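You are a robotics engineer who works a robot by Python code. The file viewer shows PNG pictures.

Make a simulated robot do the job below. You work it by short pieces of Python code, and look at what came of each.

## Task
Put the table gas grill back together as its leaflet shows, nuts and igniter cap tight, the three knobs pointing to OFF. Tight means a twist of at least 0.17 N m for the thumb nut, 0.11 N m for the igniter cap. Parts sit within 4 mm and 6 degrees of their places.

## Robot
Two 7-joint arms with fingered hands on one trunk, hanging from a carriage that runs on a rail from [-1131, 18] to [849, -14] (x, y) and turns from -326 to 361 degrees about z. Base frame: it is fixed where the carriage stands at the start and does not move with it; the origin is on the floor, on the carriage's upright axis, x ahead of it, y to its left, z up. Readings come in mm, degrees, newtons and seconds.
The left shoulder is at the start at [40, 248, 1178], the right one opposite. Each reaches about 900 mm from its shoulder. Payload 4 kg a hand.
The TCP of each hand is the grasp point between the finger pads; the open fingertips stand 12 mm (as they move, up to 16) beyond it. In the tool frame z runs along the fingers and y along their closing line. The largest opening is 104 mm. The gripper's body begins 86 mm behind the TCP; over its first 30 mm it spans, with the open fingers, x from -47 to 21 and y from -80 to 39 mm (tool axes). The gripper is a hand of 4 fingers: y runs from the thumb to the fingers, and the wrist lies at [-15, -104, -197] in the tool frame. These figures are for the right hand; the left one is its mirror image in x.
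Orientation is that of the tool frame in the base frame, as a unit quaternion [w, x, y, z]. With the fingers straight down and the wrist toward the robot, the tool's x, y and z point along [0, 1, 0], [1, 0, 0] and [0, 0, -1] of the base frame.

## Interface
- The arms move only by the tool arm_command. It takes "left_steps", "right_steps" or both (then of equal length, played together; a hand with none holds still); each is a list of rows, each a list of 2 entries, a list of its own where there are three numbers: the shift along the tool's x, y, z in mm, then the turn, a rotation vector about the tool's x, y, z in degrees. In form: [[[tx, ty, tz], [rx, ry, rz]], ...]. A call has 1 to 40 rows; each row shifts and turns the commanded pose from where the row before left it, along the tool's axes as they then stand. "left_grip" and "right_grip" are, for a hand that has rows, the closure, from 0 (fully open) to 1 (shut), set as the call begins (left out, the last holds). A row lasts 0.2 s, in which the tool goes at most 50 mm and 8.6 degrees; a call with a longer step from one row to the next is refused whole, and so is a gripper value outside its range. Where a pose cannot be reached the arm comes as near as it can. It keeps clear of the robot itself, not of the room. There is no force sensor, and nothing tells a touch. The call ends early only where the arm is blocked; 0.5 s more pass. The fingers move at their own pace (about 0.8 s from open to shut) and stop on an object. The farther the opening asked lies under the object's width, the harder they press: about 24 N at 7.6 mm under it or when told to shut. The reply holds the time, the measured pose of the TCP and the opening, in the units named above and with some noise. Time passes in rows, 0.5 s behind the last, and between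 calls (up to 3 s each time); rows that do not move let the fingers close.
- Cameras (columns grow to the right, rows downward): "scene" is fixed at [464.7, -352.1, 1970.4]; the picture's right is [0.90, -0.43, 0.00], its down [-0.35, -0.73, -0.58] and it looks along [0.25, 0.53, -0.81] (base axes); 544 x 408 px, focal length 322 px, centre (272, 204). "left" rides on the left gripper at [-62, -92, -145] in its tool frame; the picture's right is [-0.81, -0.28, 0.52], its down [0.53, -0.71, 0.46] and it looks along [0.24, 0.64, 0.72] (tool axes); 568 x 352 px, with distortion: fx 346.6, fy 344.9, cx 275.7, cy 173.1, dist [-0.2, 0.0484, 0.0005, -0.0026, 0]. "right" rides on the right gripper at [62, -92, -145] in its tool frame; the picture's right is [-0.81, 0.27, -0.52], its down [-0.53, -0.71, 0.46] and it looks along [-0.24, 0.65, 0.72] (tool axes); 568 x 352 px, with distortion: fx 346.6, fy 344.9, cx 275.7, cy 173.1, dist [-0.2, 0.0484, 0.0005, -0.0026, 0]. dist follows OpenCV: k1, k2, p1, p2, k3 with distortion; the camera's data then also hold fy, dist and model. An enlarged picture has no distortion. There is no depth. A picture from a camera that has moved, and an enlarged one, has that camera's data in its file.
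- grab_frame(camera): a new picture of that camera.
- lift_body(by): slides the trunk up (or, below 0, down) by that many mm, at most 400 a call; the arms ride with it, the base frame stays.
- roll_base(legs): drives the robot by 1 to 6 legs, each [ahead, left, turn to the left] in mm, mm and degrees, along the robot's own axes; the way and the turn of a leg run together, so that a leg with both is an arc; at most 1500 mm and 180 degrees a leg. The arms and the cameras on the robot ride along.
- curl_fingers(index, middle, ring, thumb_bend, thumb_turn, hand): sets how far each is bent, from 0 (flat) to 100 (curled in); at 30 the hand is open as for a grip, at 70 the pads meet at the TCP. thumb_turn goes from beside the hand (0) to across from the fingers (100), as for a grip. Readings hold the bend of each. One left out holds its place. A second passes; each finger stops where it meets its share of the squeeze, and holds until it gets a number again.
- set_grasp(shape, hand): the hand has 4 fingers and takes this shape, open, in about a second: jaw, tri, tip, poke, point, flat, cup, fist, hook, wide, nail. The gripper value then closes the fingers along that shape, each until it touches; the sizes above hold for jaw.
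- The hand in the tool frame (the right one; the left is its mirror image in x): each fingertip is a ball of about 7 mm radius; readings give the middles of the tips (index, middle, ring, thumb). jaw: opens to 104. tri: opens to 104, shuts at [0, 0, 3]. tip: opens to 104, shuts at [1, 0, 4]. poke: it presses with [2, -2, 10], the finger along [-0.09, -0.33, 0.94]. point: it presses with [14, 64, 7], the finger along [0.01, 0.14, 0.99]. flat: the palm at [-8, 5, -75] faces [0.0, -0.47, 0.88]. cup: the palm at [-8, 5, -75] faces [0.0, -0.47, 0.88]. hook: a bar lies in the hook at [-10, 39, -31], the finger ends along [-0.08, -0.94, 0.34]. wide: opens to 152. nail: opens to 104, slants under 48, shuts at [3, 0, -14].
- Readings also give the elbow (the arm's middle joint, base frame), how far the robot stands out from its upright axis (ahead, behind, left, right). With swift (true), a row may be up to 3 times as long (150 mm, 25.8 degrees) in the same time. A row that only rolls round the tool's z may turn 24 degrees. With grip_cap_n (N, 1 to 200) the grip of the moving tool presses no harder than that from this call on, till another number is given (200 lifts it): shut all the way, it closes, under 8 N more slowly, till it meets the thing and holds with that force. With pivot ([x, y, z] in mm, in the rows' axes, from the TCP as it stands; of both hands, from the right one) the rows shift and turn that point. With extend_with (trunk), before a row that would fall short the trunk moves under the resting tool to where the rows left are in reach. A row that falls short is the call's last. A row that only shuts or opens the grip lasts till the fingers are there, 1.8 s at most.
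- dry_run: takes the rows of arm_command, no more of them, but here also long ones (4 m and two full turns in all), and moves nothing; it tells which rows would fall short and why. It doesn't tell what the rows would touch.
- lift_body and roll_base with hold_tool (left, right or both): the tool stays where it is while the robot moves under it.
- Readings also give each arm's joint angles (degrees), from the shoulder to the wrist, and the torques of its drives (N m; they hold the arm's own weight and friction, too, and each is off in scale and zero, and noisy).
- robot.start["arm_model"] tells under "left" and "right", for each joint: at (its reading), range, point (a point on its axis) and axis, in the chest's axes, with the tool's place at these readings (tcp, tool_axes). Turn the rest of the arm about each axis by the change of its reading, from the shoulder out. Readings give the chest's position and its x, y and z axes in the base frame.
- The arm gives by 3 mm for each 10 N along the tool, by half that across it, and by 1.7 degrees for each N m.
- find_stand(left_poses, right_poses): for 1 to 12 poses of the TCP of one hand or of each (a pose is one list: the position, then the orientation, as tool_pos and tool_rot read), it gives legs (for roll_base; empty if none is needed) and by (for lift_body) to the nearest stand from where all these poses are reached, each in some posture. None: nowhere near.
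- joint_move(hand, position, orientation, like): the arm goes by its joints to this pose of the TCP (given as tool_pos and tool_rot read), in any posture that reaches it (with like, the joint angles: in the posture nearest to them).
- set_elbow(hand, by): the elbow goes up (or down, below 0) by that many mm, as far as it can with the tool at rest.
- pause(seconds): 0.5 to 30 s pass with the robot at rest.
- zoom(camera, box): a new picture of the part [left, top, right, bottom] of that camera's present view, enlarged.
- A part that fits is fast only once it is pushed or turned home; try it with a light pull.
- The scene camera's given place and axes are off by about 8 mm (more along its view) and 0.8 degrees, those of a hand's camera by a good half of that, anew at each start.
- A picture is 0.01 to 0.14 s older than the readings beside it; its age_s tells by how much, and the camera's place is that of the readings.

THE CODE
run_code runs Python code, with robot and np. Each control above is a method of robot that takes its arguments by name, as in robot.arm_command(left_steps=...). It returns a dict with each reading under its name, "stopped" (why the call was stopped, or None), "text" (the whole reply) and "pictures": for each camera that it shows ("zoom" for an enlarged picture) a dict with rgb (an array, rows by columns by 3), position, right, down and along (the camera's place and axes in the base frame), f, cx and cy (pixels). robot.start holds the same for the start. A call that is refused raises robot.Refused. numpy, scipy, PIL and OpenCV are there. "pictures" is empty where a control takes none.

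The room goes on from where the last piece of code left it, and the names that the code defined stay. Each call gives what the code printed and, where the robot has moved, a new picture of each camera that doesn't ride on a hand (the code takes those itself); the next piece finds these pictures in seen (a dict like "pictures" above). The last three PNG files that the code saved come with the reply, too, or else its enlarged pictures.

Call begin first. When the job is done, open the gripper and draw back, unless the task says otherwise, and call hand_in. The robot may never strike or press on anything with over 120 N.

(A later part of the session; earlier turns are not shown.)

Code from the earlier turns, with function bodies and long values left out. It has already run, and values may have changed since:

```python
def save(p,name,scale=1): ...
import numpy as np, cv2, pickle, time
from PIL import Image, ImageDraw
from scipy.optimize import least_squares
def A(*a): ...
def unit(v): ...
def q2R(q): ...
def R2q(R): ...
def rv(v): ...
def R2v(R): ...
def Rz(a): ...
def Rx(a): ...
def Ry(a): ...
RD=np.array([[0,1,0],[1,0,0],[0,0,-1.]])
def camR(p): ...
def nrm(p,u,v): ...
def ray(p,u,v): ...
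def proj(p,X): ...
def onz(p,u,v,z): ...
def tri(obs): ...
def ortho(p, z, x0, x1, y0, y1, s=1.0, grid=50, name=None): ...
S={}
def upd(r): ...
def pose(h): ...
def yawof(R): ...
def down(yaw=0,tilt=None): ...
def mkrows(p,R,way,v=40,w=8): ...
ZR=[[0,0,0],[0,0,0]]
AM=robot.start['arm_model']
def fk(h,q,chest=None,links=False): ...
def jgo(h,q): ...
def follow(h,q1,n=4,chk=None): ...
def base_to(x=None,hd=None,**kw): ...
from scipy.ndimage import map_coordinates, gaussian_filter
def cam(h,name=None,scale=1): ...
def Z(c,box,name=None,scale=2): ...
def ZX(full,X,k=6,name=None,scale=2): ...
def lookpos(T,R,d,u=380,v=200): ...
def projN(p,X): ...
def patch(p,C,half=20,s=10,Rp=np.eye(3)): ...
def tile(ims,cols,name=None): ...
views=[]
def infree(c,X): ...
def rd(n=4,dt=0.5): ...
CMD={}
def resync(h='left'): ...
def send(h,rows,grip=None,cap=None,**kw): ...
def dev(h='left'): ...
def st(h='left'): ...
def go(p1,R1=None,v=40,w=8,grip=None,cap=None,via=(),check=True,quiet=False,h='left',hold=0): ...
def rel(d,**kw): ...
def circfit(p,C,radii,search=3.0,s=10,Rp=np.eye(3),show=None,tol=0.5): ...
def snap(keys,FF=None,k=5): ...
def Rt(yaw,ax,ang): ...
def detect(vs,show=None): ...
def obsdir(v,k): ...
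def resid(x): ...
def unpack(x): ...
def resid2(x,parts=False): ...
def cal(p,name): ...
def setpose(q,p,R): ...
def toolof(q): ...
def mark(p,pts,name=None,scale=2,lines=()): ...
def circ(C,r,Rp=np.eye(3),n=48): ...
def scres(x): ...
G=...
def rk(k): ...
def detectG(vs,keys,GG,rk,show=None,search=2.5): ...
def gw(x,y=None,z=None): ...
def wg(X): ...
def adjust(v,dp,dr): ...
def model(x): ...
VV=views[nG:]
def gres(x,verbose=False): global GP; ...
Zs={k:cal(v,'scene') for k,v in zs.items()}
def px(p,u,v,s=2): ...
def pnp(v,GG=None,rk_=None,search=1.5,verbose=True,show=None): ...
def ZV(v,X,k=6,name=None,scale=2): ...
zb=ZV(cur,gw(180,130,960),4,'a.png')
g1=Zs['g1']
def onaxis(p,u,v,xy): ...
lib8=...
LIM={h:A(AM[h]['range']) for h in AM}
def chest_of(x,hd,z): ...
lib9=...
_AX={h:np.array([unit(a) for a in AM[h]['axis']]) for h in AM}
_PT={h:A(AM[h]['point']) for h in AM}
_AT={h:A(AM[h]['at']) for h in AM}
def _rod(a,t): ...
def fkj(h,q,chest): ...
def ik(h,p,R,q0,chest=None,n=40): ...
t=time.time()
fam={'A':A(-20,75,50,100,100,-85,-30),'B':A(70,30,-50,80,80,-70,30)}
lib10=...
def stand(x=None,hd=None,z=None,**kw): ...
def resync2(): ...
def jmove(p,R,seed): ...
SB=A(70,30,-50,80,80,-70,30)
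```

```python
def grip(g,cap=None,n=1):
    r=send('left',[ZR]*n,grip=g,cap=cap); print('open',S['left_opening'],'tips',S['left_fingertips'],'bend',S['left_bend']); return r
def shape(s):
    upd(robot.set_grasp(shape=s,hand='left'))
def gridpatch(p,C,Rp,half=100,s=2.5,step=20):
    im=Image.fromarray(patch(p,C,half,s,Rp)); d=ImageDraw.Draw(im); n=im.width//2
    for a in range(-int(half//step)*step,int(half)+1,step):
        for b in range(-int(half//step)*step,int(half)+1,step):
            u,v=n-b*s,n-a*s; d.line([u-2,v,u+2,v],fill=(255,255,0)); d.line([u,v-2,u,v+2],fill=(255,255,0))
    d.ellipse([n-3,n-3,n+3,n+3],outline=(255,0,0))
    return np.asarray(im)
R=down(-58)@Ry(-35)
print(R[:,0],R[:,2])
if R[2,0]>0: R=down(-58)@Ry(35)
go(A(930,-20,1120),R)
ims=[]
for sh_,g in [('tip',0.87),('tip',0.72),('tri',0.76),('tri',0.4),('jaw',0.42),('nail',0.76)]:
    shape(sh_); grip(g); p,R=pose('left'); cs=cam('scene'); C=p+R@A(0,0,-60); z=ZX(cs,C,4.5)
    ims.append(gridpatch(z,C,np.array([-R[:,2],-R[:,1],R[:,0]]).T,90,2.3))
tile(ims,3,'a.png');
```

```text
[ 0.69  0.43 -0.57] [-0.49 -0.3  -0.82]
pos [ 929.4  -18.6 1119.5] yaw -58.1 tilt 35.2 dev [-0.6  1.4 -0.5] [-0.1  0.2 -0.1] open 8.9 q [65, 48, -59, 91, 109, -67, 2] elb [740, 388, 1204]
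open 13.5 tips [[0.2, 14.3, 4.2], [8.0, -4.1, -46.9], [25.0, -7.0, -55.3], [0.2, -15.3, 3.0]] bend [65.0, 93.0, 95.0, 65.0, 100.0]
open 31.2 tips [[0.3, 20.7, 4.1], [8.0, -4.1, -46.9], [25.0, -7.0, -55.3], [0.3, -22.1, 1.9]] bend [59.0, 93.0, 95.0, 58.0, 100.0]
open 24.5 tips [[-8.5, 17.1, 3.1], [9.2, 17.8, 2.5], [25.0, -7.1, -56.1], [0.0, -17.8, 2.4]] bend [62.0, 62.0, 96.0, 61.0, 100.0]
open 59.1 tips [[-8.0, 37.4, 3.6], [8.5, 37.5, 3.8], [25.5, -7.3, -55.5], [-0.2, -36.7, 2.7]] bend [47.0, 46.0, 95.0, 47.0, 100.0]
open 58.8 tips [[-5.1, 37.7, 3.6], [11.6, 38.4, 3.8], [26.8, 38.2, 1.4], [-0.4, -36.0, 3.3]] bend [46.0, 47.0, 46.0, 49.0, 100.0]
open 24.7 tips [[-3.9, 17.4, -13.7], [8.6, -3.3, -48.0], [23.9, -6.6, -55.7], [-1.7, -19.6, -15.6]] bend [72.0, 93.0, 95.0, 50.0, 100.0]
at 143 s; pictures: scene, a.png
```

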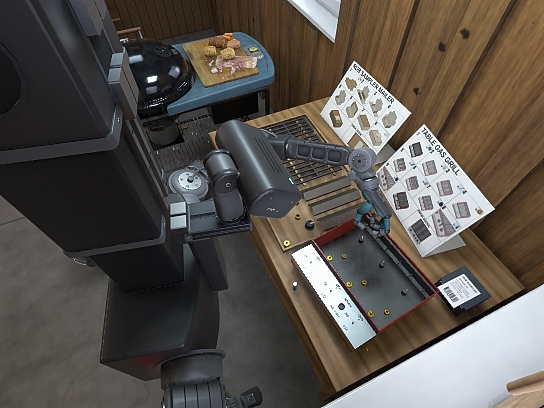

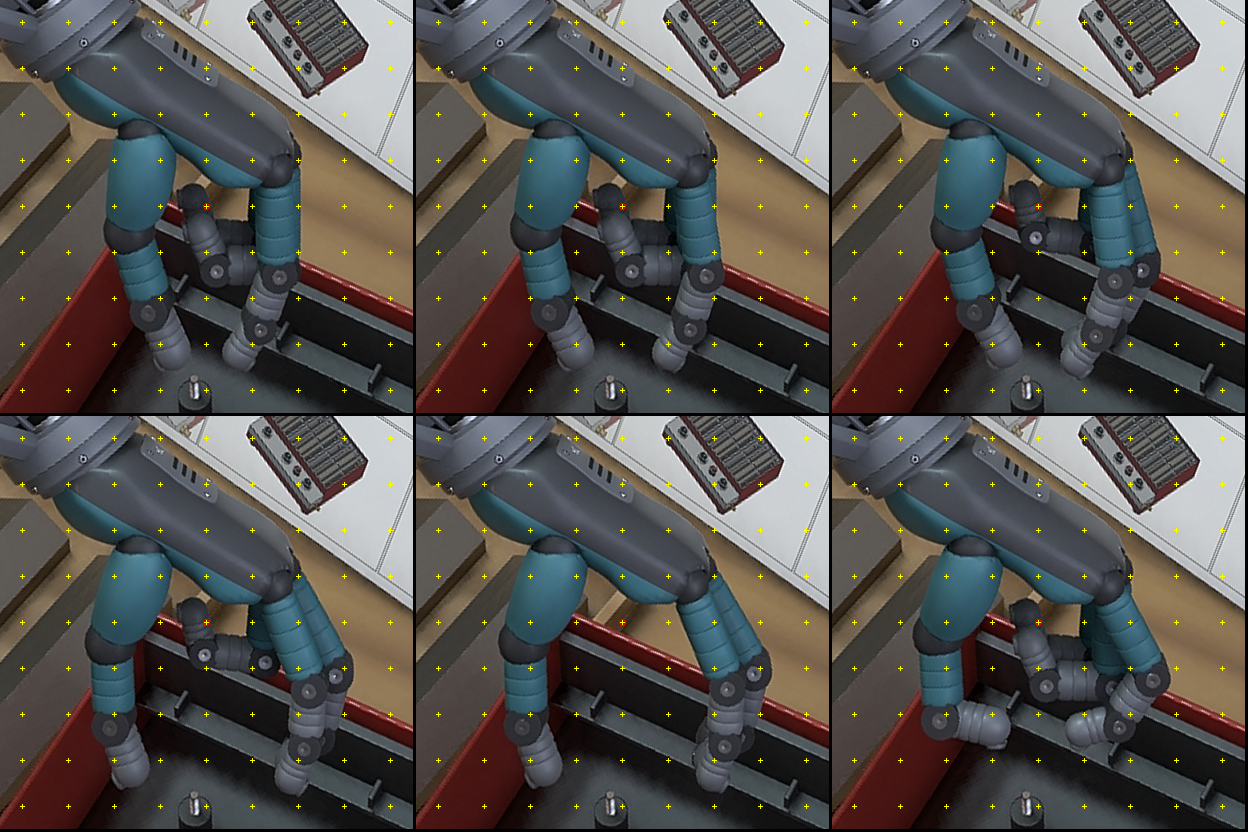

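```python
shape('tip'); grip(0.72)
t1,t2=Zs['t1'],Zs['t2']
E={'e1':onz(*px(t1,56,455),895),'e2':onz(*px(t1,195,665),895),'e3':onz(*px(t2,278,487),895)}
print(E)
X,e=tri([px(t2,278,487),(views[2]['full'],542,190),(views[3]['full'],539,268)]); print(X,e)
for k in E:
    print(k,[(y,)+tuple(np.round(ik('left',E[k],down(y),A(S['left_joint angles']))[1:],0)) for y in(-120,-90,-60,-30,0,30,60,90)])
```

```text
open 26.0 tips [[-0.9, 21.2, 4.6], [9.0, -4.5, -46.6], [24.6, -6.7, -55.9], [-0.5, -22.2, 2.9]] bend [59.0, 93.0, 95.0, 60.0, 100.0]
{'e1': array([697.31, 679.93, 895.  ]), 'e2': array([706.65, 558.77, 895.  ]), 'e3': array([732.55, 328.33, 895.  ])}
[733.78 333.89 886.13] [0.96, 1.38, 1.25]
e1 [(-120, np.float64(0.0), np.float64(5.0)), (-90, np.float64(0.0), np.float64(12.0)), (-60, np.float64(0.0), np.float64(19.0)), (-30, np.float64(0.0), np.float64(19.0)), (0, np.float64(0.0), np.float64(15.0)), (30, np.float64(0.0), np.float64(29.0)), (60, np.float64(0.0), np.float64(26.0)), (90, np.float64(0.0), np.float64(31.0))]
e2 [(-120, np.float64(0.0), np.float64(27.0)), (-90, np.float64(0.0), np.float64(27.0)), (-60, np.float64(0.0), np.float64(24.0)), (-30, np.float64(0.0), np.float64(17.0)), (0, np.float64(0.0), np.float64(18.0)), (30, np.float64(0.0), np.float64(22.0)), (60, np.float64(0.0), np.float64(18.0)), (90, np.float64(0.0), np.float64(20.0))]
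e3 [(-120, np.float64(0.0), np.float64(31.0)), (-90, np.float64(0.0), np.float64(25.0)), (-60, np.float64(0.0), np.float64(17.0)), (-30, np.float64(0.0), np.float64(9.0)), (0, np.float64(0.0), np.float64(2.0)), (30, np.float64(8.0), np.float64(0.0)), (60, np.float64(0.0), np.float64(2.0)), (90, np.float64(0.0), np.float64(9.0))]
at 146 s; pictures: scene
```

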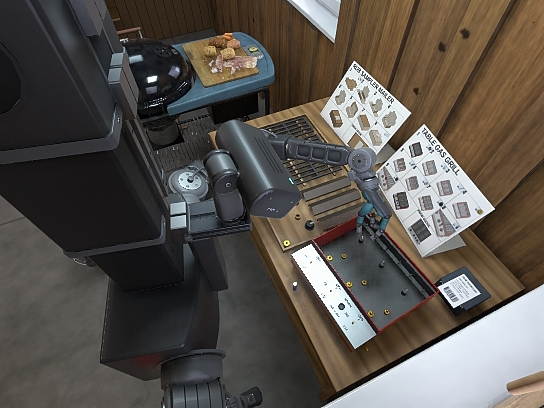

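```python
E['e3']=A(733.8,333.5,888)
go(A(880,200,1120),down(-80))
R=down(-90); p=lookpos(E['e3'],R,290,400,220); print(p)
go(p,R); va=snap([],E); za=ZV(va,E['e3']-A(0,0,8),6)
R=rv(A(1,0,0)*-20)@down(-110); p=lookpos(E['e3'],R,300,370,130); print(p)
go(p,R); vb=snap([],E); zb_=ZV(vb,E['e3']-A(0,0,8),6)
def facing(p,X):
    d=A(X)-p['position']; d[2]=0; d=unit(d); return np.array([[0,0,1],np.cross([0,0,1],d),d]).T
tile([va['full']['rgb'],vb['full']['rgb'],za['rgb'],zb_['rgb']],2,'a.png')
tile([gridpatch(z,E['e3']-A(0,0,8),facing(z,E['e3']),25,10,5) for z in(za,zb_)],2,'b.png');
```

```text
pos [ 879.8  200.7 1120.7] yaw -80.0 tilt 0.2 dev [-0.2  0.7  0.7] [ 0.  -0.2 -0. ] open 26.0 q [58, 86, -52, 116, 114, -67, -40] elb [601, 524, 1280]
[ 789.59  363.43 1006.05]
pos [ 789.8  364.6 1004. ] yaw -90.1 tilt 0.3 dev [ 0.2  1.2 -2. ] [-0.2 -0.2 -0.1] open 26.0 q [50, 111, -74, 114, 136, -59, -92] elb [494, 542, 1350]
[837.94 425.31 947.25]
pos [838.2 425.8 945.8] yaw -111.3 tilt 19.9 dev [ 0.3  0.5 -1.4] [ 0.1 -0.  -0.1] open 26.0 q [51, 89, -82, 74, 151, -87, -132] elb [579, 530, 1270]
at 151 s; pictures: scene, a.png, b.png
```

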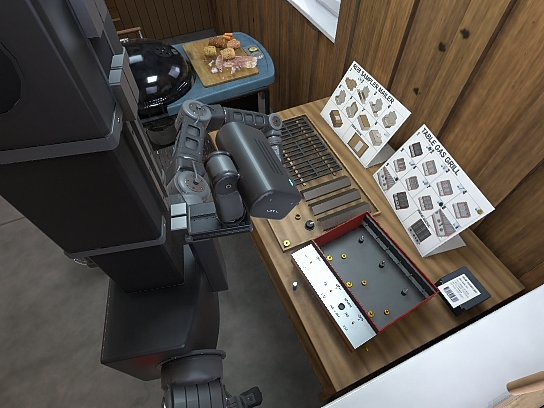

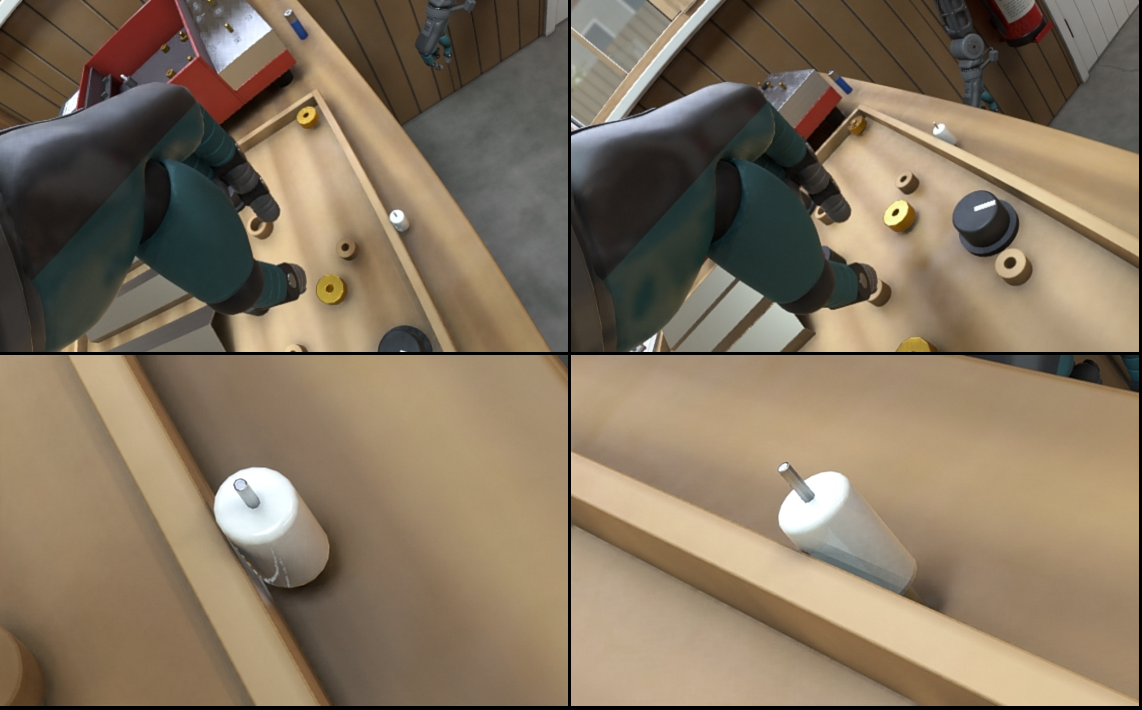

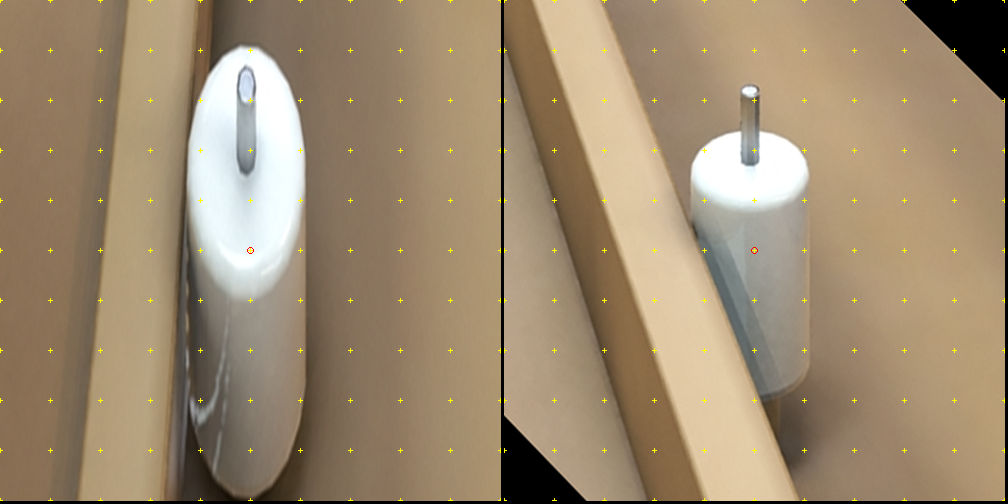

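```python
tip,e=tri([(za,240,130),(zb_,213,111)]); print('tip',tip,e)
top,e=tri([(za,252.5,148),(zb_,237,141.5)]); print('top',top,e)
def line2(pa,a1,a2,pb,b1,b2):
    oa,d1=ray(pa,*a1); _,d2=ray(pa,*a2); ob,e1=ray(pb,*b1); _,e2=ray(pb,*b2); n=np.cross(e1,e2)
    return [oa+d*((ob-oa)@n)/(d@n) for d in(d1,d2)]
print('wall outer top edge',line2(za,(122,2),(316,349),zb_,(2,99),(530,349)))
print('wall inner top edge',line2(za,(72,2),(256,349),zb_,(2,146),(428,349)))
print('scene base',onaxis(*px(t2,281,535),top))
mark(zb_,[],'a.png',2,lines=[circ(top-A(0,0,dz),r) for dz,r in[(0,6),(20,6),(28,3)]]);
```

```text
tip [734.16 333.46 895.98] [0.1, 0.1]
top [734.31 333.59 889.4 ] [0.02, 0.02]
wall outer top edge [array([739.63, 297.52, 881.91]), array([741.87, 359.95, 880.52])]
wall inner top edge [array([746.5 , 292.09, 880.79]), array([748.79, 356.92, 882.85])]
scene base (np.float64(857.2132540599068), np.float64(0.4627643104140555))
at 151 s; pictures: a.png
```

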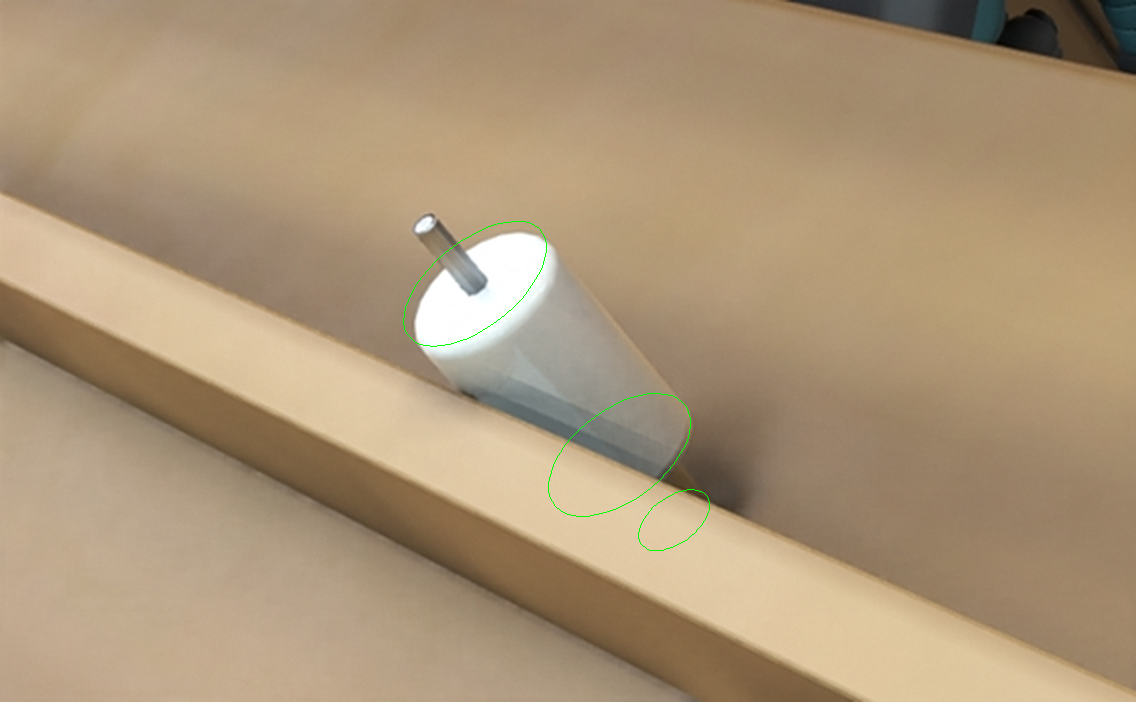

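```python
lib11=r'''
def mpts(model,C,R,o):
    # model points (part frame) with tangents, as seen from o
    oc=R.T@(o-C); P=[];T=[]
    for m in model:
        if m[0]=='circ':
            c=A(0,0,m[1]) if np.isscalar(m[1]) else A(m[1]); r=m[2]; n=int(np.clip(r*5,16,60)); t=np.linspace(0,2*np.pi,n,endpoint=False)
            u=np.stack([np.cos(t),np.sin(t),0*t],1); d=unit((oc-c)*A(1,1,0)); s=u@d
            k={'all':s>-2,'near':s>0.1,'far':s<-0.1}[m[3]]
            P.append((c+r*u)[k]); T.append(np.stack([-np.sin(t),np.cos(t),0*t],1)[k])
        elif m[0]=='cyl':
            a,b=(A(0,0,m[1]),A(0,0,m[2])) if np.isscalar(m[1]) else (A(m[1]),A(m[2])); r=m[3]; ax=unit(b-a); n=int(np.clip(np.linalg.norm(b-a)*1.2,5,40))
            w=oc-a; w=w-ax*(w@ax); D=np.linalg.norm(w); w/=D; s=np.cross(ax,w); al=r/D
            r2=m[4] if len(m)>4 else r
            for sg in(1,-1):
                tt=np.linspace(0,1,n)[:,None]; rr=r+(r2-r)*tt
                pp=a+(b-a)*tt+rr*(al*w+sg*np.sqrt(1-al*al)*s); P.append(pp); T.append(np.tile(unit(pp[-1]-pp[0]),(n,1)))
        elif m[0]=='seg':
            a,b=A(m[1]),A(m[2]); n=int(np.clip(np.linalg.norm(b-a)*(m[3] if len(m)>3 else 1),4,50))
            P.append(a+(b-a)*np.linspace(0.03,0.97,n)[:,None]); T.append(np.tile(unit(b-a),(n,1)))
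    return np.vstack(P),np.vstack(T)
def handcaps(tool=None,tips=None):
    p,R=tool or pose('left'); tips=A(tips if tips is not None else S['left_fingertips']); c=[]
    t=tips[3]; a=t+A(0,-11,-19); b=A(0,min(t[1]*0.4-28,-34),-48)
    c+=[(t,a,8.5),(a,b,10),(b,A(0,-28,-92),15.5)]
    for t in tips[:3]:
        if t[2]>-25:
            a=t+A(0,10,-13); b=A(t[0],t[1]*0.7+22,-32); c+=[(t,a,8.5),(a,b,9.5),(b,A(t[0],30,-75),10)]
        else: c+=[(t,A(t[0],6,-32),9),(A(t[0],6,-32),A(t[0],35,-32),10)]
    return [(p+R@a,p+R@b,r) for a,b,r in c]
def visible(o,X,caps):
    ok=np.ones(len(X),bool); d=X-o; L=np.linalg.norm(d,axis=1); d=d/L[:,None]
    for a,b,r in caps:
        for t in np.linspace(0,1,max(2,int(np.linalg.norm(b-a)/3))):
            c=a+(b-a)*t-o; s=d@c
            ok&=~((np.linalg.norm(c-d*s[:,None],axis=1)<r)&(s<L+1))
    return ok
def grads(z):
    if 'g' not in z:
        f=np.sqrt(gaussian_filter(z['rgb'].astype('f4'),(1.0,1.0,0))+4)*16; z['g']=np.gradient(f,axis=(0,1))
    return z['g']
def fitpose(zs_,model,C,R=np.eye(3),sp=(3,3,3),sr=(5,5,0.001),caps=(),rng=(2.0,1.2,0.7,0.45,0.35),name=None,verbose=True,coarse=0,gmin=1.5,Rp=np.eye(3)):
    C0=A(C); R0=R; x=np.zeros(6); sg=np.concatenate([sp,sr])
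    PR=lambda x:(C0+Rp@x[:3],rv(Rp@x[3:])@R0)
    def sample(z,Cc,Rc):
        P,T=mpts(model,Cc,Rc,z['position']); X=Cc+P@Rc.T; k=visible(z['position'],X,caps)
        uv=projN(z,X); t=projN(z,X+0.1*T@Rc.T)-uv; n=np.stack([-t[:,1],t[:,0]],1); n/=np.linalg.norm(n,axis=1)[:,None]+1e-9
        Hh,W=z['rgb'].shape[:2]; k&=(uv[:,0]>3)&(uv[:,0]<W-4)&(uv[:,1]>3)&(uv[:,1]<Hh-4)
        return P[k],uv[k],n[k],z['f']/((Cc-z['position'])@camR(z)[:,2])
    def gn(z,Q,n):
        gy,gx=grads(z)
        return np.sqrt(sum((map_coordinates(gx[...,c],[Q[...,1],Q[...,0]],order=1)*n[...,0]+map_coordinates(gy[...,c],[Q[...,1],Q[...,0]],order=1)*n[...,1])**2 for c in range(3)))
    if coarse:
        g=np.arange(-coarse,coarse+0.01,0.4); best=None; sm=[sample(z,C0,R0) for z in zs_]
        D=np.array([(a,b,0) for a in g for b in g])@Rp.T; sc=0
        for z,(P,uv,n,k) in zip(zs_,sm):
            if len(P)==0: continue
            off=projN(z,C0+D)-projN(z,C0); sc=sc+np.sqrt(np.minimum(gn(z,uv[None]+off[:,None],n[None]),25)).sum(1)
        x[:3]=Rp.T@D[np.argmax(sc)]
    for w in rng:
        Cc,Rc=PR(x); data=[]
        for z in zs_:
            P,uv,n,k=sample(z,Cc,Rc)
            if len(P)==0: continue
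            ww=max(w*k,1.8); s=np.linspace(-ww,ww,31)
            g=gn(z,uv[:,None]+s[None,:,None]*n[:,None],n[:,None]); j=(g*np.exp(-0.5*(s/ww)**2)).argmax(1); gm=g[np.arange(len(j)),j]
            ok=(gm>gmin)&(j>0)&(j<30)
            data.append((z,P[ok],(uv+s[j][:,None]*n)[ok],n[ok],max(0.15*k,0.6),len(P)))
        def f(x):
            Cc,Rc=PR(x)
            return np.concatenate([((projN(z,Cc+P@Rc.T)-q)*n).sum(1)/sig for z,P,q,n,sig,_ in data])
        def f2(x):
            r=f(x); c=max(1.0,w*1.5); return np.concatenate([np.sign(r)*c*np.sqrt(np.log1p((r/c)**2))/2.5,x/sg])
        s_=least_squares(f2,x,x_scale=np.minimum(sg,1)); x=s_.x
    Cc,Rc=PR(x); r=f(x); sd=np.sqrt(np.diag(np.linalg.inv(s_.jac.T@s_.jac)))
    if verbose: print('fit',Cc,'axis tilt xy',np.degrees(Rc[:2,2]),'yaw %.2f'%np.degrees(np.arctan2(Rc[1,0],Rc[0,0])),'dx',x,'sd',sd,'inl %d/%d'%((np.abs(r)<1.5).sum(),sum(d[5] for d in data)))
    ims=[]
    for z in zs_:
        P,uv,n,k=sample(z,Cc,Rc)
        if len(uv)==0: ims.append(z['rgb']); continue
        lo=uv.min(0)-6*k; hi=uv.max(0)+6*k; c=(lo+hi)/2; h=max(hi-lo)/2; sc=240/h
        I=Image.fromarray(z['rgb']).transform((480,480),Image.AFFINE,(1/sc,0,c[0]-h+0.5,0,1/sc,c[1]-h+0.5),Image.BICUBIC); d=ImageDraw.Draw(I)
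        for u,v in (uv-(c-h))*sc: d.rectangle([u-1,v-1,u,v],fill=(0,255,0))
        ims.append(np.asarray(I))
    global FITIM; FITIM=ims
    if name: tile(ims,min(3,len(ims)),name)
    return Cc,Rc
'''
open('lib.py','a').write(lib11); exec(lib11)
# electrode: origin at the centre of the ceramic's top
MEL=[('cyl',-18.5,-2,5.9),('circ',-0.6,5.6,'far'),('circ',-19.5,5.7,'near'),('cyl',1.5,6.3,0.92),('circ',6.9,0.9,'all')]
fitpose([za,zb_],MEL,top,sr=(.01,.01,.01),name='b.png')
E['e2']=onz(*px(t1,195,665),889); E['e1']=onz(*px(t1,56,455),889); E['e3']=top
p0,R0=CMD['left']; go(p0+A(0,0,70),None,quiet=True)
R=down(-80); p=lookpos(E['e2'],R,280,400,200); print(p); go(p,R); va=snap([],E); za=ZV(va,E['e2']-A(0,0,8),6)
R=down(-40); p=lookpos(E['e2'],R,270,330,150); print(p); go(p,R); vb=snap([],E); zb_=ZV(vb,E['e2']-A(0,0,8),6)
C,_=fitpose([za,zb_,t1],MEL,E['e2'],sr=(.01,.01,.01),name='a.png',coarse=5)
```

```text
fit [734.18 333.17 888.92] axis tilt xy [ 0. -0.] yaw 0.00 dx [-0.13 -0.42 -0.48  0.    0.    0.  ] sd [0.04 0.13 0.15 0.01 0.01 0.01] inl 152/180
[764.68 611.61 992.39]
pos [767.  611.7 993.8] yaw -79.9 tilt 0.3 dev [2.3 0.1 1.4] [-0.1 -0.2  0.1] open 26.0 q [53, 110, -87, 73, 149, -79, -120] elb [491, 545, 1340]
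[672.31 647.53 950.12]
pos [672.3 648.2 951.1] yaw -40.1 tilt 0.2 dev [-0.   0.7  1. ] [-0.1  0.2 -0.1] open 26.0 q [73, 128, -111, 86, 150, -56, -100] elb [370, 532, 1327]
fit [708.1  564.28 887.67] axis tilt xy [-0. -0.] yaw 0.00 dx [ 0.09  0.45 -1.33  0.   -0.    0.  ] sd [0.06 0.07 0.16 0.01 0.01 0.01] inl 239/272
at 155 s; pictures: scene, b.png, a.png
```

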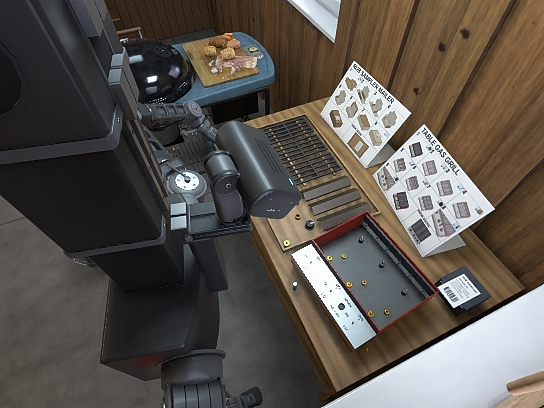

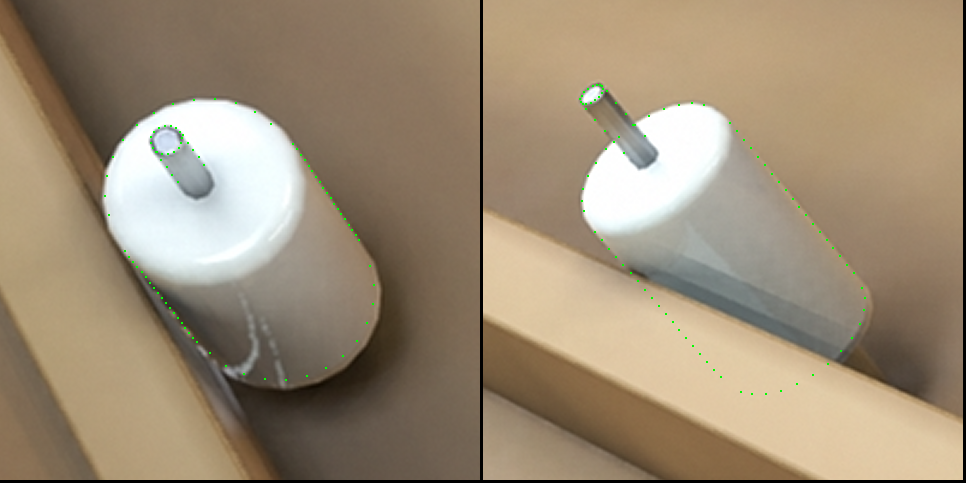

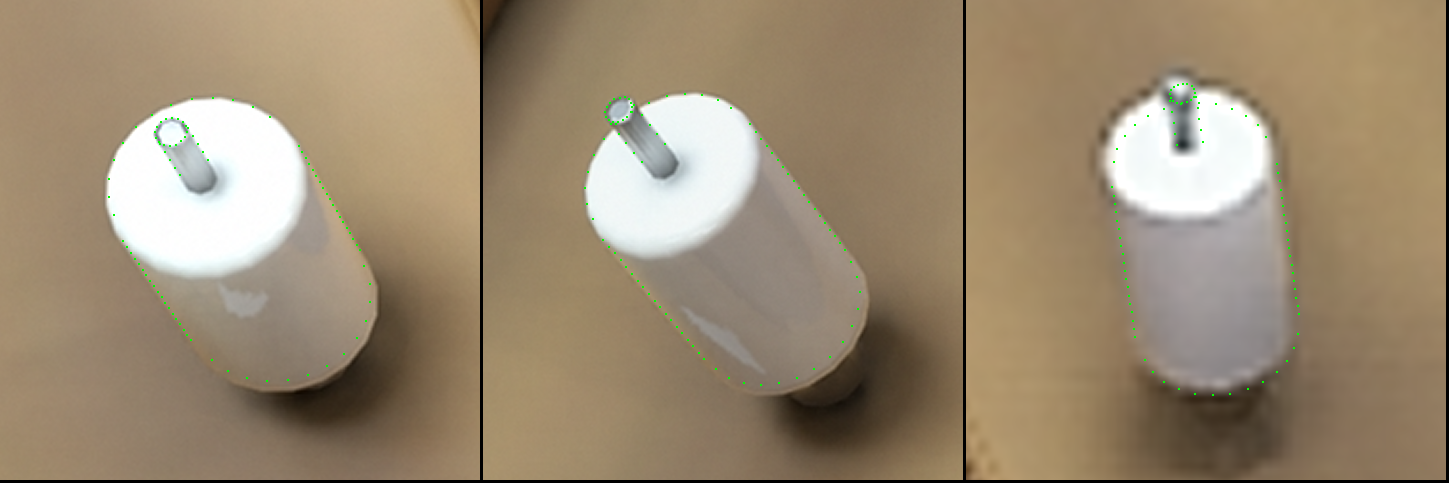

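```python
MEL=[('cyl',-19,-2,5.95),('circ',-0.6,5.6,'far'),('circ',-20.2,5.85,'near'),('cyl',1.5,6.3,0.92),('circ',6.9,0.9,'all')]
lib12=r'''
def ZV(v,X,k=6,name=None,scale=2):
    z=ZX(v['full'],X,k,name,scale)
    p0,R0=v['full']['raw']; dR=camR(v['full'])@R0.T
    setpose(z,v['full']['position'].copy(),dR@z['raw'][1]); return z
def look(X,k=5):
    v={'full':cam('left'),'z':{}}; z=ZV(v,X,k); return v,z
def intool(v,C,R=None):
    p,Rt=toolof(v['full']); return Rt.T@(A(C)-p) if R is None else (Rt.T@(A(C)-p),Rt.T@R)
def servo(model,C,want,Rpart=np.eye(3),k=5,mid=A(0,0,0),coarse=2,move=True,sr=(.01,.01,.01),name=None,**kw):
    # part at known height; move so that its origin sits at want (tool axes)
    v,z=look(A(C)+mid,k); Cn,Rn=fitpose([z],model,C,Rpart,sp=(3,3,0.3),sr=sr,caps=handcaps(toolof(v['full'])),coarse=coarse,name=name,**kw)
    t=intool(v,Cn); e=toolof(v['full'])[1]@(t-A(want)); print(' in tool',t,'error (base)',e)
    if move: rel(e,check=False,quiet=True,v=10)
    return Cn,Rn,e
'''
open('lib.py','a').write(lib12); exec(lib12)
E['e2']=A(708.1,564.3,888.3)
R=down(-60)
go(E['e2']+A(0,0,35),R,via=[(CMD['left'][0]+A(0,0,10),None)])
servo(MEL,E['e2'],(-0.5,-0.5,35),mid=A(0,0,-8)); i1=FITIM[0]
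rel((0,0,-25),v=10)
servo(MEL,E['e2'],(-0.5,-0.5,10),mid=A(0,0,-8)); i2=FITIM[0]
rel((0,0,-13.5),v=5)
servo(MEL,E['e2'],(-0.5,-0.5,-3.5),mid=A(0,0,-8),move=False); i3=FITIM[0]
tile([i1,i2,i3],3,'a.png'); cam('left','b.png',2);
```

```text
pos [707.4 566.5 923.7] yaw -60.0 tilt 0.2 dev [-0.7  2.2  0.4] [0.1 0.1 0. ] open 26.0 q [78, 123, -112, 93, 140, -57, -103] elb [395, 539, 1312]
fit [707.06 564.93 888.35] axis tilt xy [ 0. -0.] yaw 0.00 dx [-1.04  0.63  0.05  0.    0.    0.  ] sd [0.18 0.1  0.29 0.01 0.01 0.01] inl 88/93
 in tool [-1.24  0.57 35.51] error (base) [-0.11 -1.3  -0.51]
pos [707.4 563.9 898. ] yaw -60.0 tilt 0.0 dev [-0.6  0.9  0.2] [ 0. -0.  0.] open 26.0 q [80, 121, -117, 91, 141, -55, -106] elb [405, 543, 1300]
fit [707.35 565.07 888.34] axis tilt xy [0. 0.] yaw -0.00 dx [-0.75  0.77  0.04 -0.    0.   -0.  ] sd [0.21 0.11 0.29 0.01 0.01 0.01] inl 74/79
 in tool [ 0.08 -1.02  9.43] error (base) [0.24 0.74 0.57]
pos [707.5 564.  883.9] yaw -60.0 tilt 0.0 dev [-0.7  0.3 -1. ] [ 0. -0.  0.] open 26.0 q [81, 120, -120, 90, 142, -54, -107] elb [408, 542, 1295]
fit [706.98 564.8  888.34] axis tilt xy [ 0. -0.] yaw -0.00 dx [-1.12  0.5   0.04  0.    0.   -0.  ] sd [0.22 0.11 0.28 0.01 0.01 0.01] inl 93/93
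 in tool [ 0.15 -1.   -4.16] error (base) [0.31 0.76 0.66]
at 159 s; pictures: scene, a.png, b.png
```

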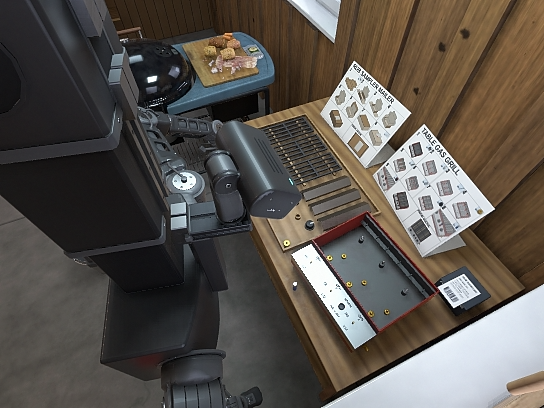

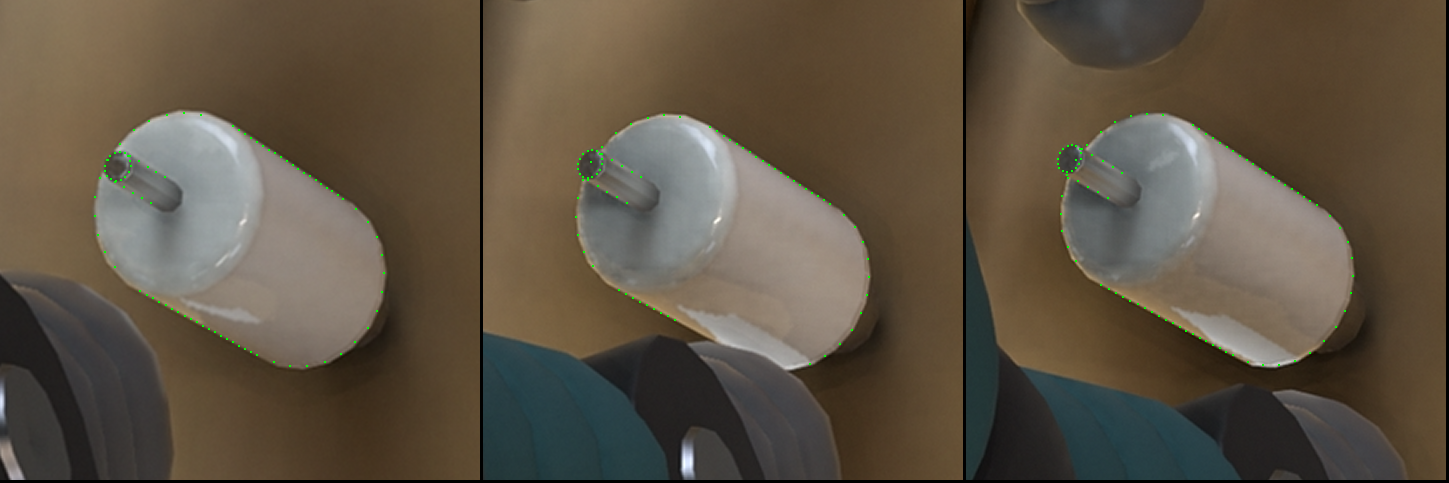

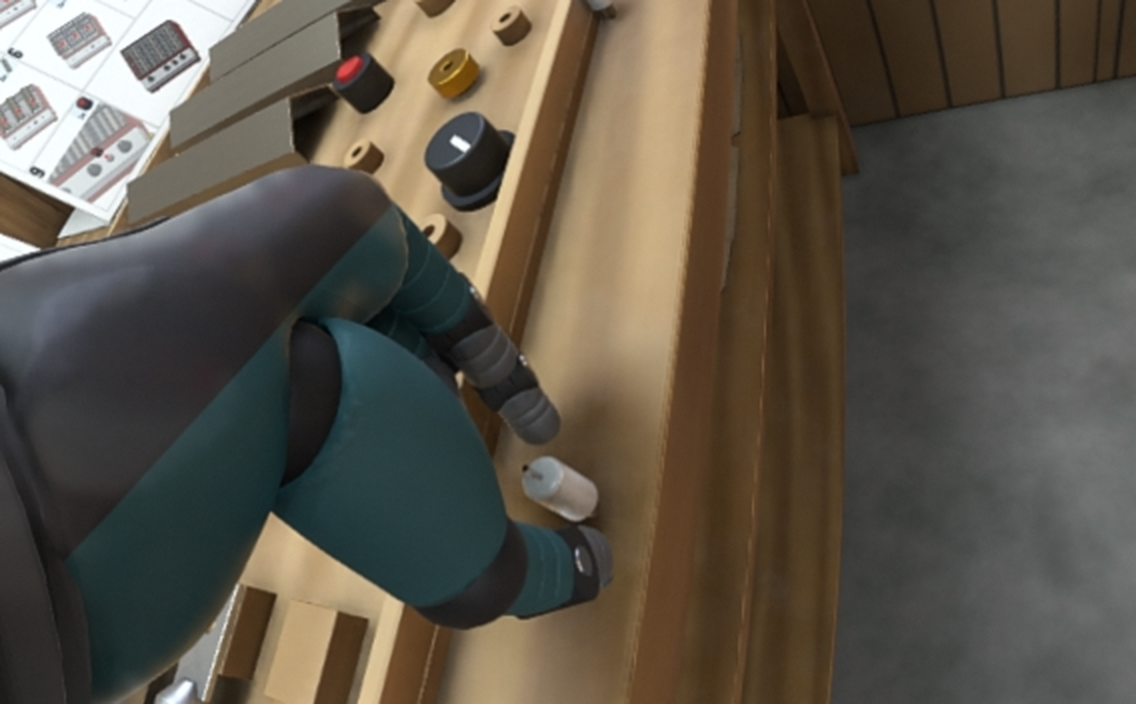

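```python
def inhand(model,t0,Rp0=None,k=5,sp=(1.5,1,1.5),sr=(4,6,0.001),name=None,scene=False,mid=A(0,0,0),coarse=0,**kw):
    # returns part origin and axes in the tool frame
    v={'full':cam('left'),'z':{}}; p,R=toolof(v['full']); C=p+R@A(t0); Rp=R@(RD.T if Rp0 is None else Rp0)
    zz=[ZV(v,C+Rp@A(mid),k)]
    if scene: zz.append(ZX(cam('scene'),C+Rp@A(mid),6))
    Cn,Rn=fitpose(zz,model,C,Rp,sp=sp,sr=sr,caps=handcaps((p,R)),Rp=R,name=name,verbose=False,coarse=coarse,**kw)
    t,Rt=R.T@(Cn-p),R.T@Rn
    print(' in hand: origin',t,'axis lean (tool x,y) deg',np.degrees(-Rt[:2,2]),'open',S['left_opening'])
    return t,Rt
grip(0.83); grip(1.0,cap=5,n=3)
inhand(MEL,(0,-1,-4),mid=A(0,0,-8)); i1=FITIM[0]
grip(1.0,cap=18,n=2)
inhand(MEL,(0,-1,-4),mid=A(0,0,-8)); i2=FITIM[0]
rel((0,0,40),v=8)
th,Rh=inhand(MEL,(0,-1,-4),mid=A(0,0,-8)); i3=FITIM[0]
tile([i1,i2,i3],3,'a.png');
```

```text
open 15.1 tips [[-1.1, 10.9, 2.9], [9.0, -3.9, -53.1], [24.9, -6.7, -60.5], [-0.2, -11.4, 1.7]] bend [68.0, 97.0, 99.0, 64.0, 100.0]
open 15.1 tips [[-1.1, 10.9, 2.9], [9.0, -2.5, -56.1], [24.8, -4.4, -64.6], [-1.2, -12.5, 2.1]] bend [68.0, 99.0, 100.0, 64.0, 100.0]
 in hand: origin [ 0.04 -0.73 -4.5 ] axis lean (tool x,y) deg [-1.77 -2.05] open 15.1
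open 12.2 tips [[-1.8, 9.7, 3.3], [7.8, -1.1, -58.3], [25.5, -5.4, -65.0], [-0.1, -10.7, 2.4]] bend [69.0, 100.0, 100.0, 66.0, 100.0]
 in hand: origin [ 0.17 -0.48 -4.67] axis lean (tool x,y) deg [-1.64 -2.52] open 12.2
pos [710.  564.9 924.9] yaw -60.0 tilt 0.0 dev [1.8 1.2 0. ] [ 0. -0.  0.] open 11.1 q [78, 123, -112, 94, 140, -58, -103] elb [397, 542, 1308]
 in hand: origin [-0.04 -0.51 -4.47] axis lean (tool x,y) deg [-1.45 -2.81] open 11.1
at 163 s; pictures: scene, a.png
```

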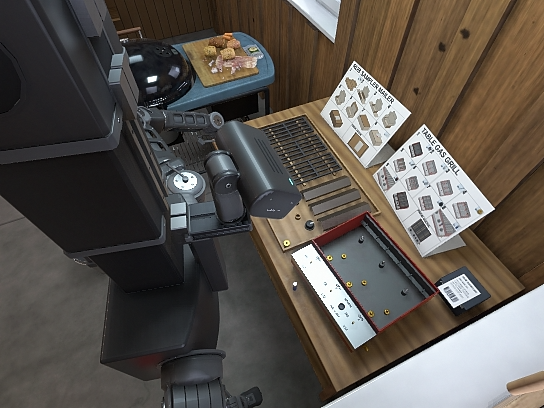

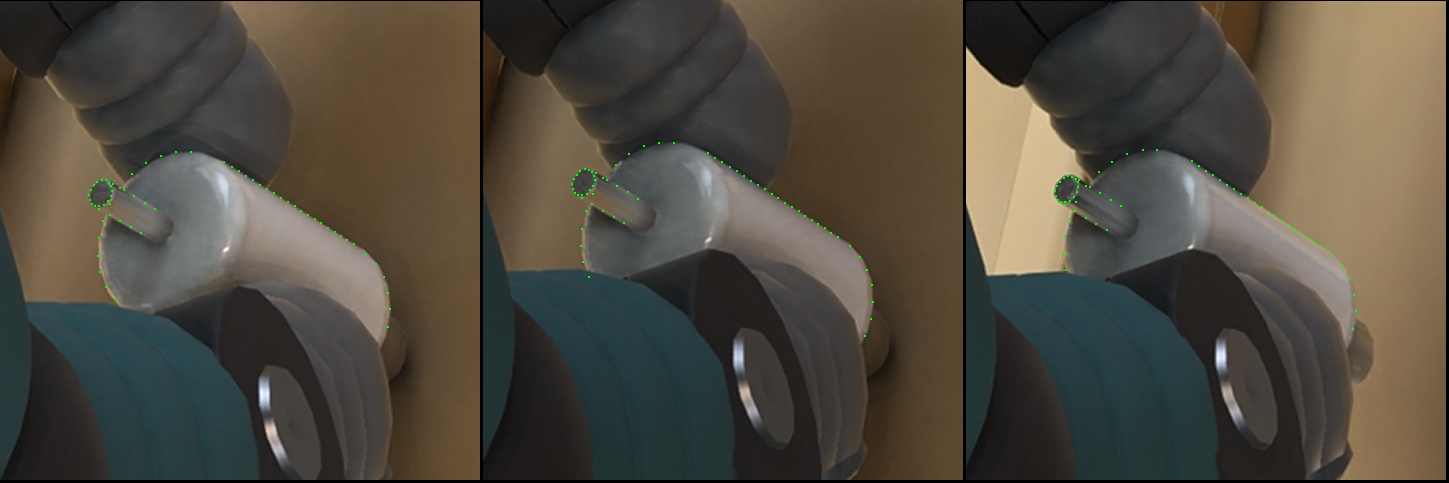

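```python
go(A(790,380,1050),down(-85),via=[(CMD['left'][0]+A(0,0,60),None)])
go(A(890,180,1060),down(-75))
go(G['so2']+A(0,0,60),down(-45),via=[(G['so2']+A(0,0,150),down(-45))])
MEL2=MEL+[('cyl',-28,-21,2.9),('circ',-28.3,2.8,'near')]
th,Rh=inhand(MEL2,th,mid=A(0,0,-10),scene=True,name='a.png')
cam('left','b.png',2);
```

```text
pos [ 791.3  379.5 1050.9] yaw -85.1 tilt 0.2 dev [ 1.3 -0.5  0.9] [-0.   0.2 -0.1] open 11.1 q [70, 113, -82, 114, 131, -67, -82] elb [461, 552, 1328]
pos [ 894.   179.3 1061.6] yaw -75.1 tilt 0.1 dev [ 4.  -0.7  1.6] [ 0.1  0.  -0.1] open 11.0 q [68, 83, -71, 116, 106, -56, -35] elb [616, 517, 1276]
pos [924.5 -94.1 964.8] yaw -45.2 tilt 0.0 dev [-3.6  0.8 -0.1] [-0.   0.  -0.2] open 10.1 q [68, 38, -83, 102, 48, -57, 41] elb [765, 330, 1189]
 in hand: origin [ 1.62 -1.4  -4.19] axis lean (tool x,y) deg [ 0.2  -1.18] open 10.1
at 170 s; pictures: scene, a.png, b.png
```

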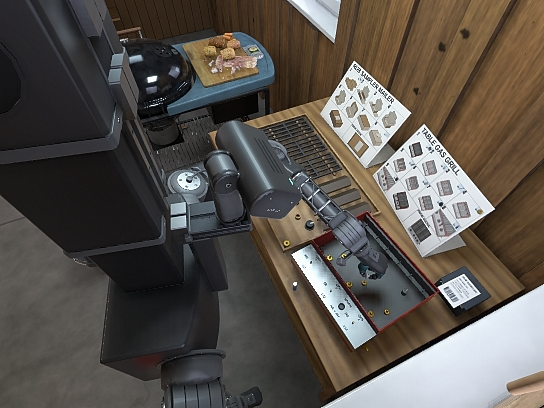

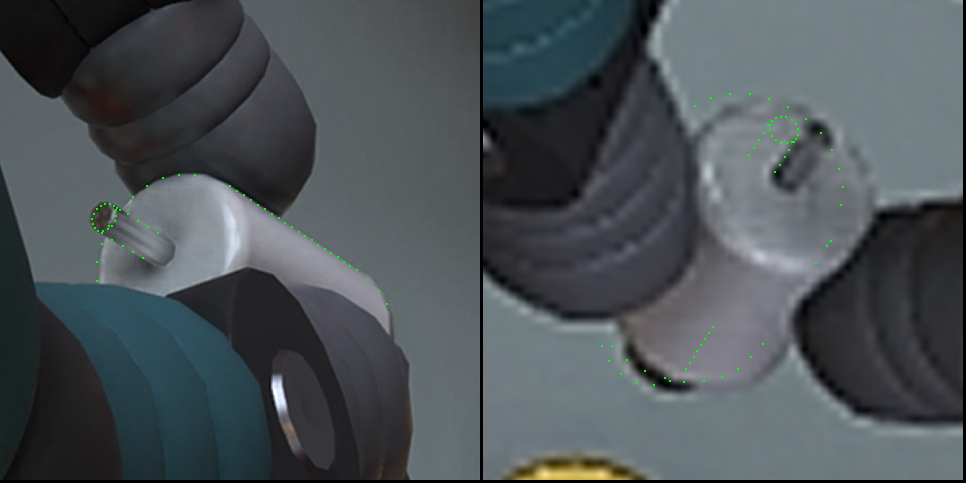

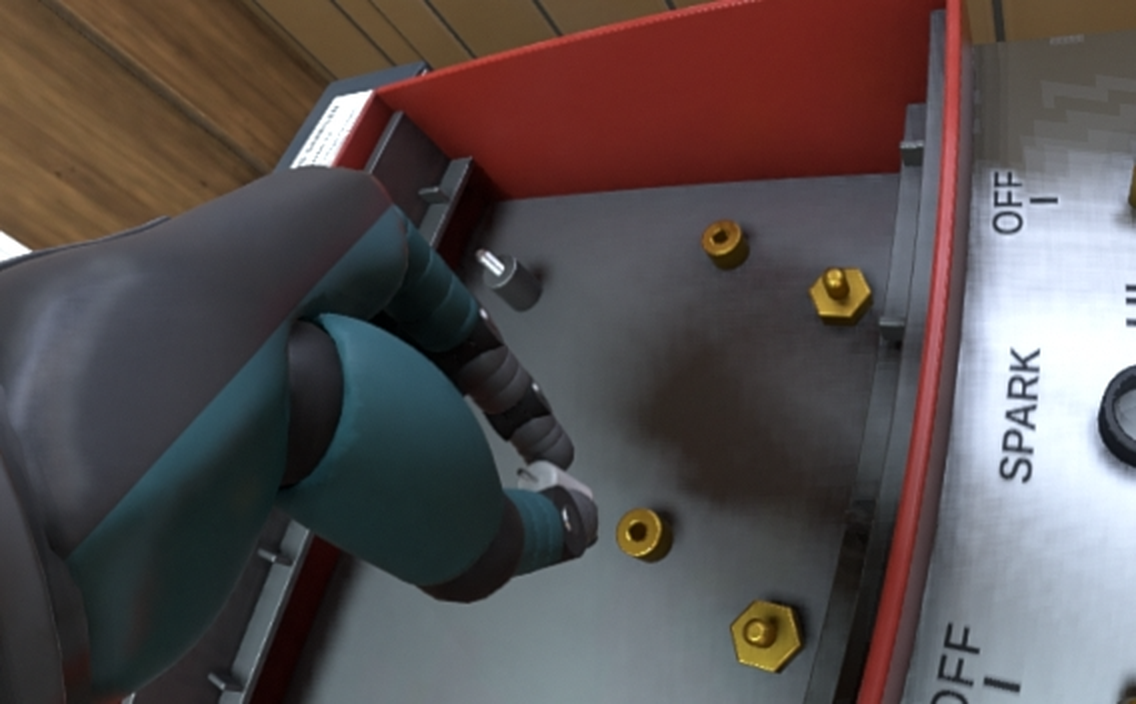

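```python
lib13=r'''
def gview(keys=None,verbose=False):
    v={'full':cam('left'),'z':{}}; caps=handcaps(toolof(v['full']))
    for k in (keys or REFS):
        X=G[k]
        if infree(v['full'],X) and visible(v['full']['position'],circ(X,max(rk(k))+2,n=8),caps).all(): v['z'][k]=ZX(v['full'],X,5)
    if v['z']: pnp(v,verbose=verbose,search=2.0)
    return v
def held(model,t0,Rh0,mid=A(0,0,0),k=5,scene=True,name=None,sp=(2,1.5,1.5),sr=(4,6,0.001),v=None,coarse=0,**kw):
    v=v or gview(verbose=True); p,R=toolof(v['full']); C=p+R@A(t0); Rp=R@Rh0
    zz=[ZV(v,C+Rp@A(mid),k)]
    if scene: zz.append(ZX(cam('scene'),C+Rp@A(mid),6))
    Cn,Rn=fitpose(zz,model,C,Rp,sp=sp,sr=sr,caps=handcaps((p,R)),Rp=R,name=name,verbose=False,coarse=coarse,**kw)
    t,Rt=R.T@(Cn-p),R.T@Rn
    print(' held at',Cn,'lean',np.degrees(Rn[:2,2]),'| in hand',t,np.degrees(-Rt[:2,2]),'open',S['left_opening'],'t',S['time'])
    return Cn,Rn,t,Rt
'''
open('lib.py','a').write(lib13); exec(lib13)
REFS=['so1','so2','so3','st1','st2','st3']
grip(1.0,cap=7,n=2); upd(robot.pause(seconds=0.5))
Cn,Rn,th,Rh=held(MEL2,th,RD.T,mid=A(0,0,-10),name='a.png',coarse=2.5)
print('shank end vs socket',Cn+Rn@A(0,0,-28.3)-G['so2'])
```

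```text
open 9.0 tips [[-1.0, 10.6, 3.3], [7.8, -3.5, -56.8], [24.9, -4.6, -64.3], [-0.8, -13.0, 3.3]] bend [67.0, 100.0, 100.0, 66.0, 100.0]
pnp [ 0.12  0.24 -0.08  0.01 -0.    0.01] {'so3': 0.01}
 held at [924.38 -91.94 969.63] lean [ 1.83 -1.55] | in hand [ 1.19 -2.02 -4.02] [-0.24 -2.43] open 9.0 t 171.0
shank end vs socket [-4.59  3.69 36.42]
at 171 s; pictures: scene, a.png
```

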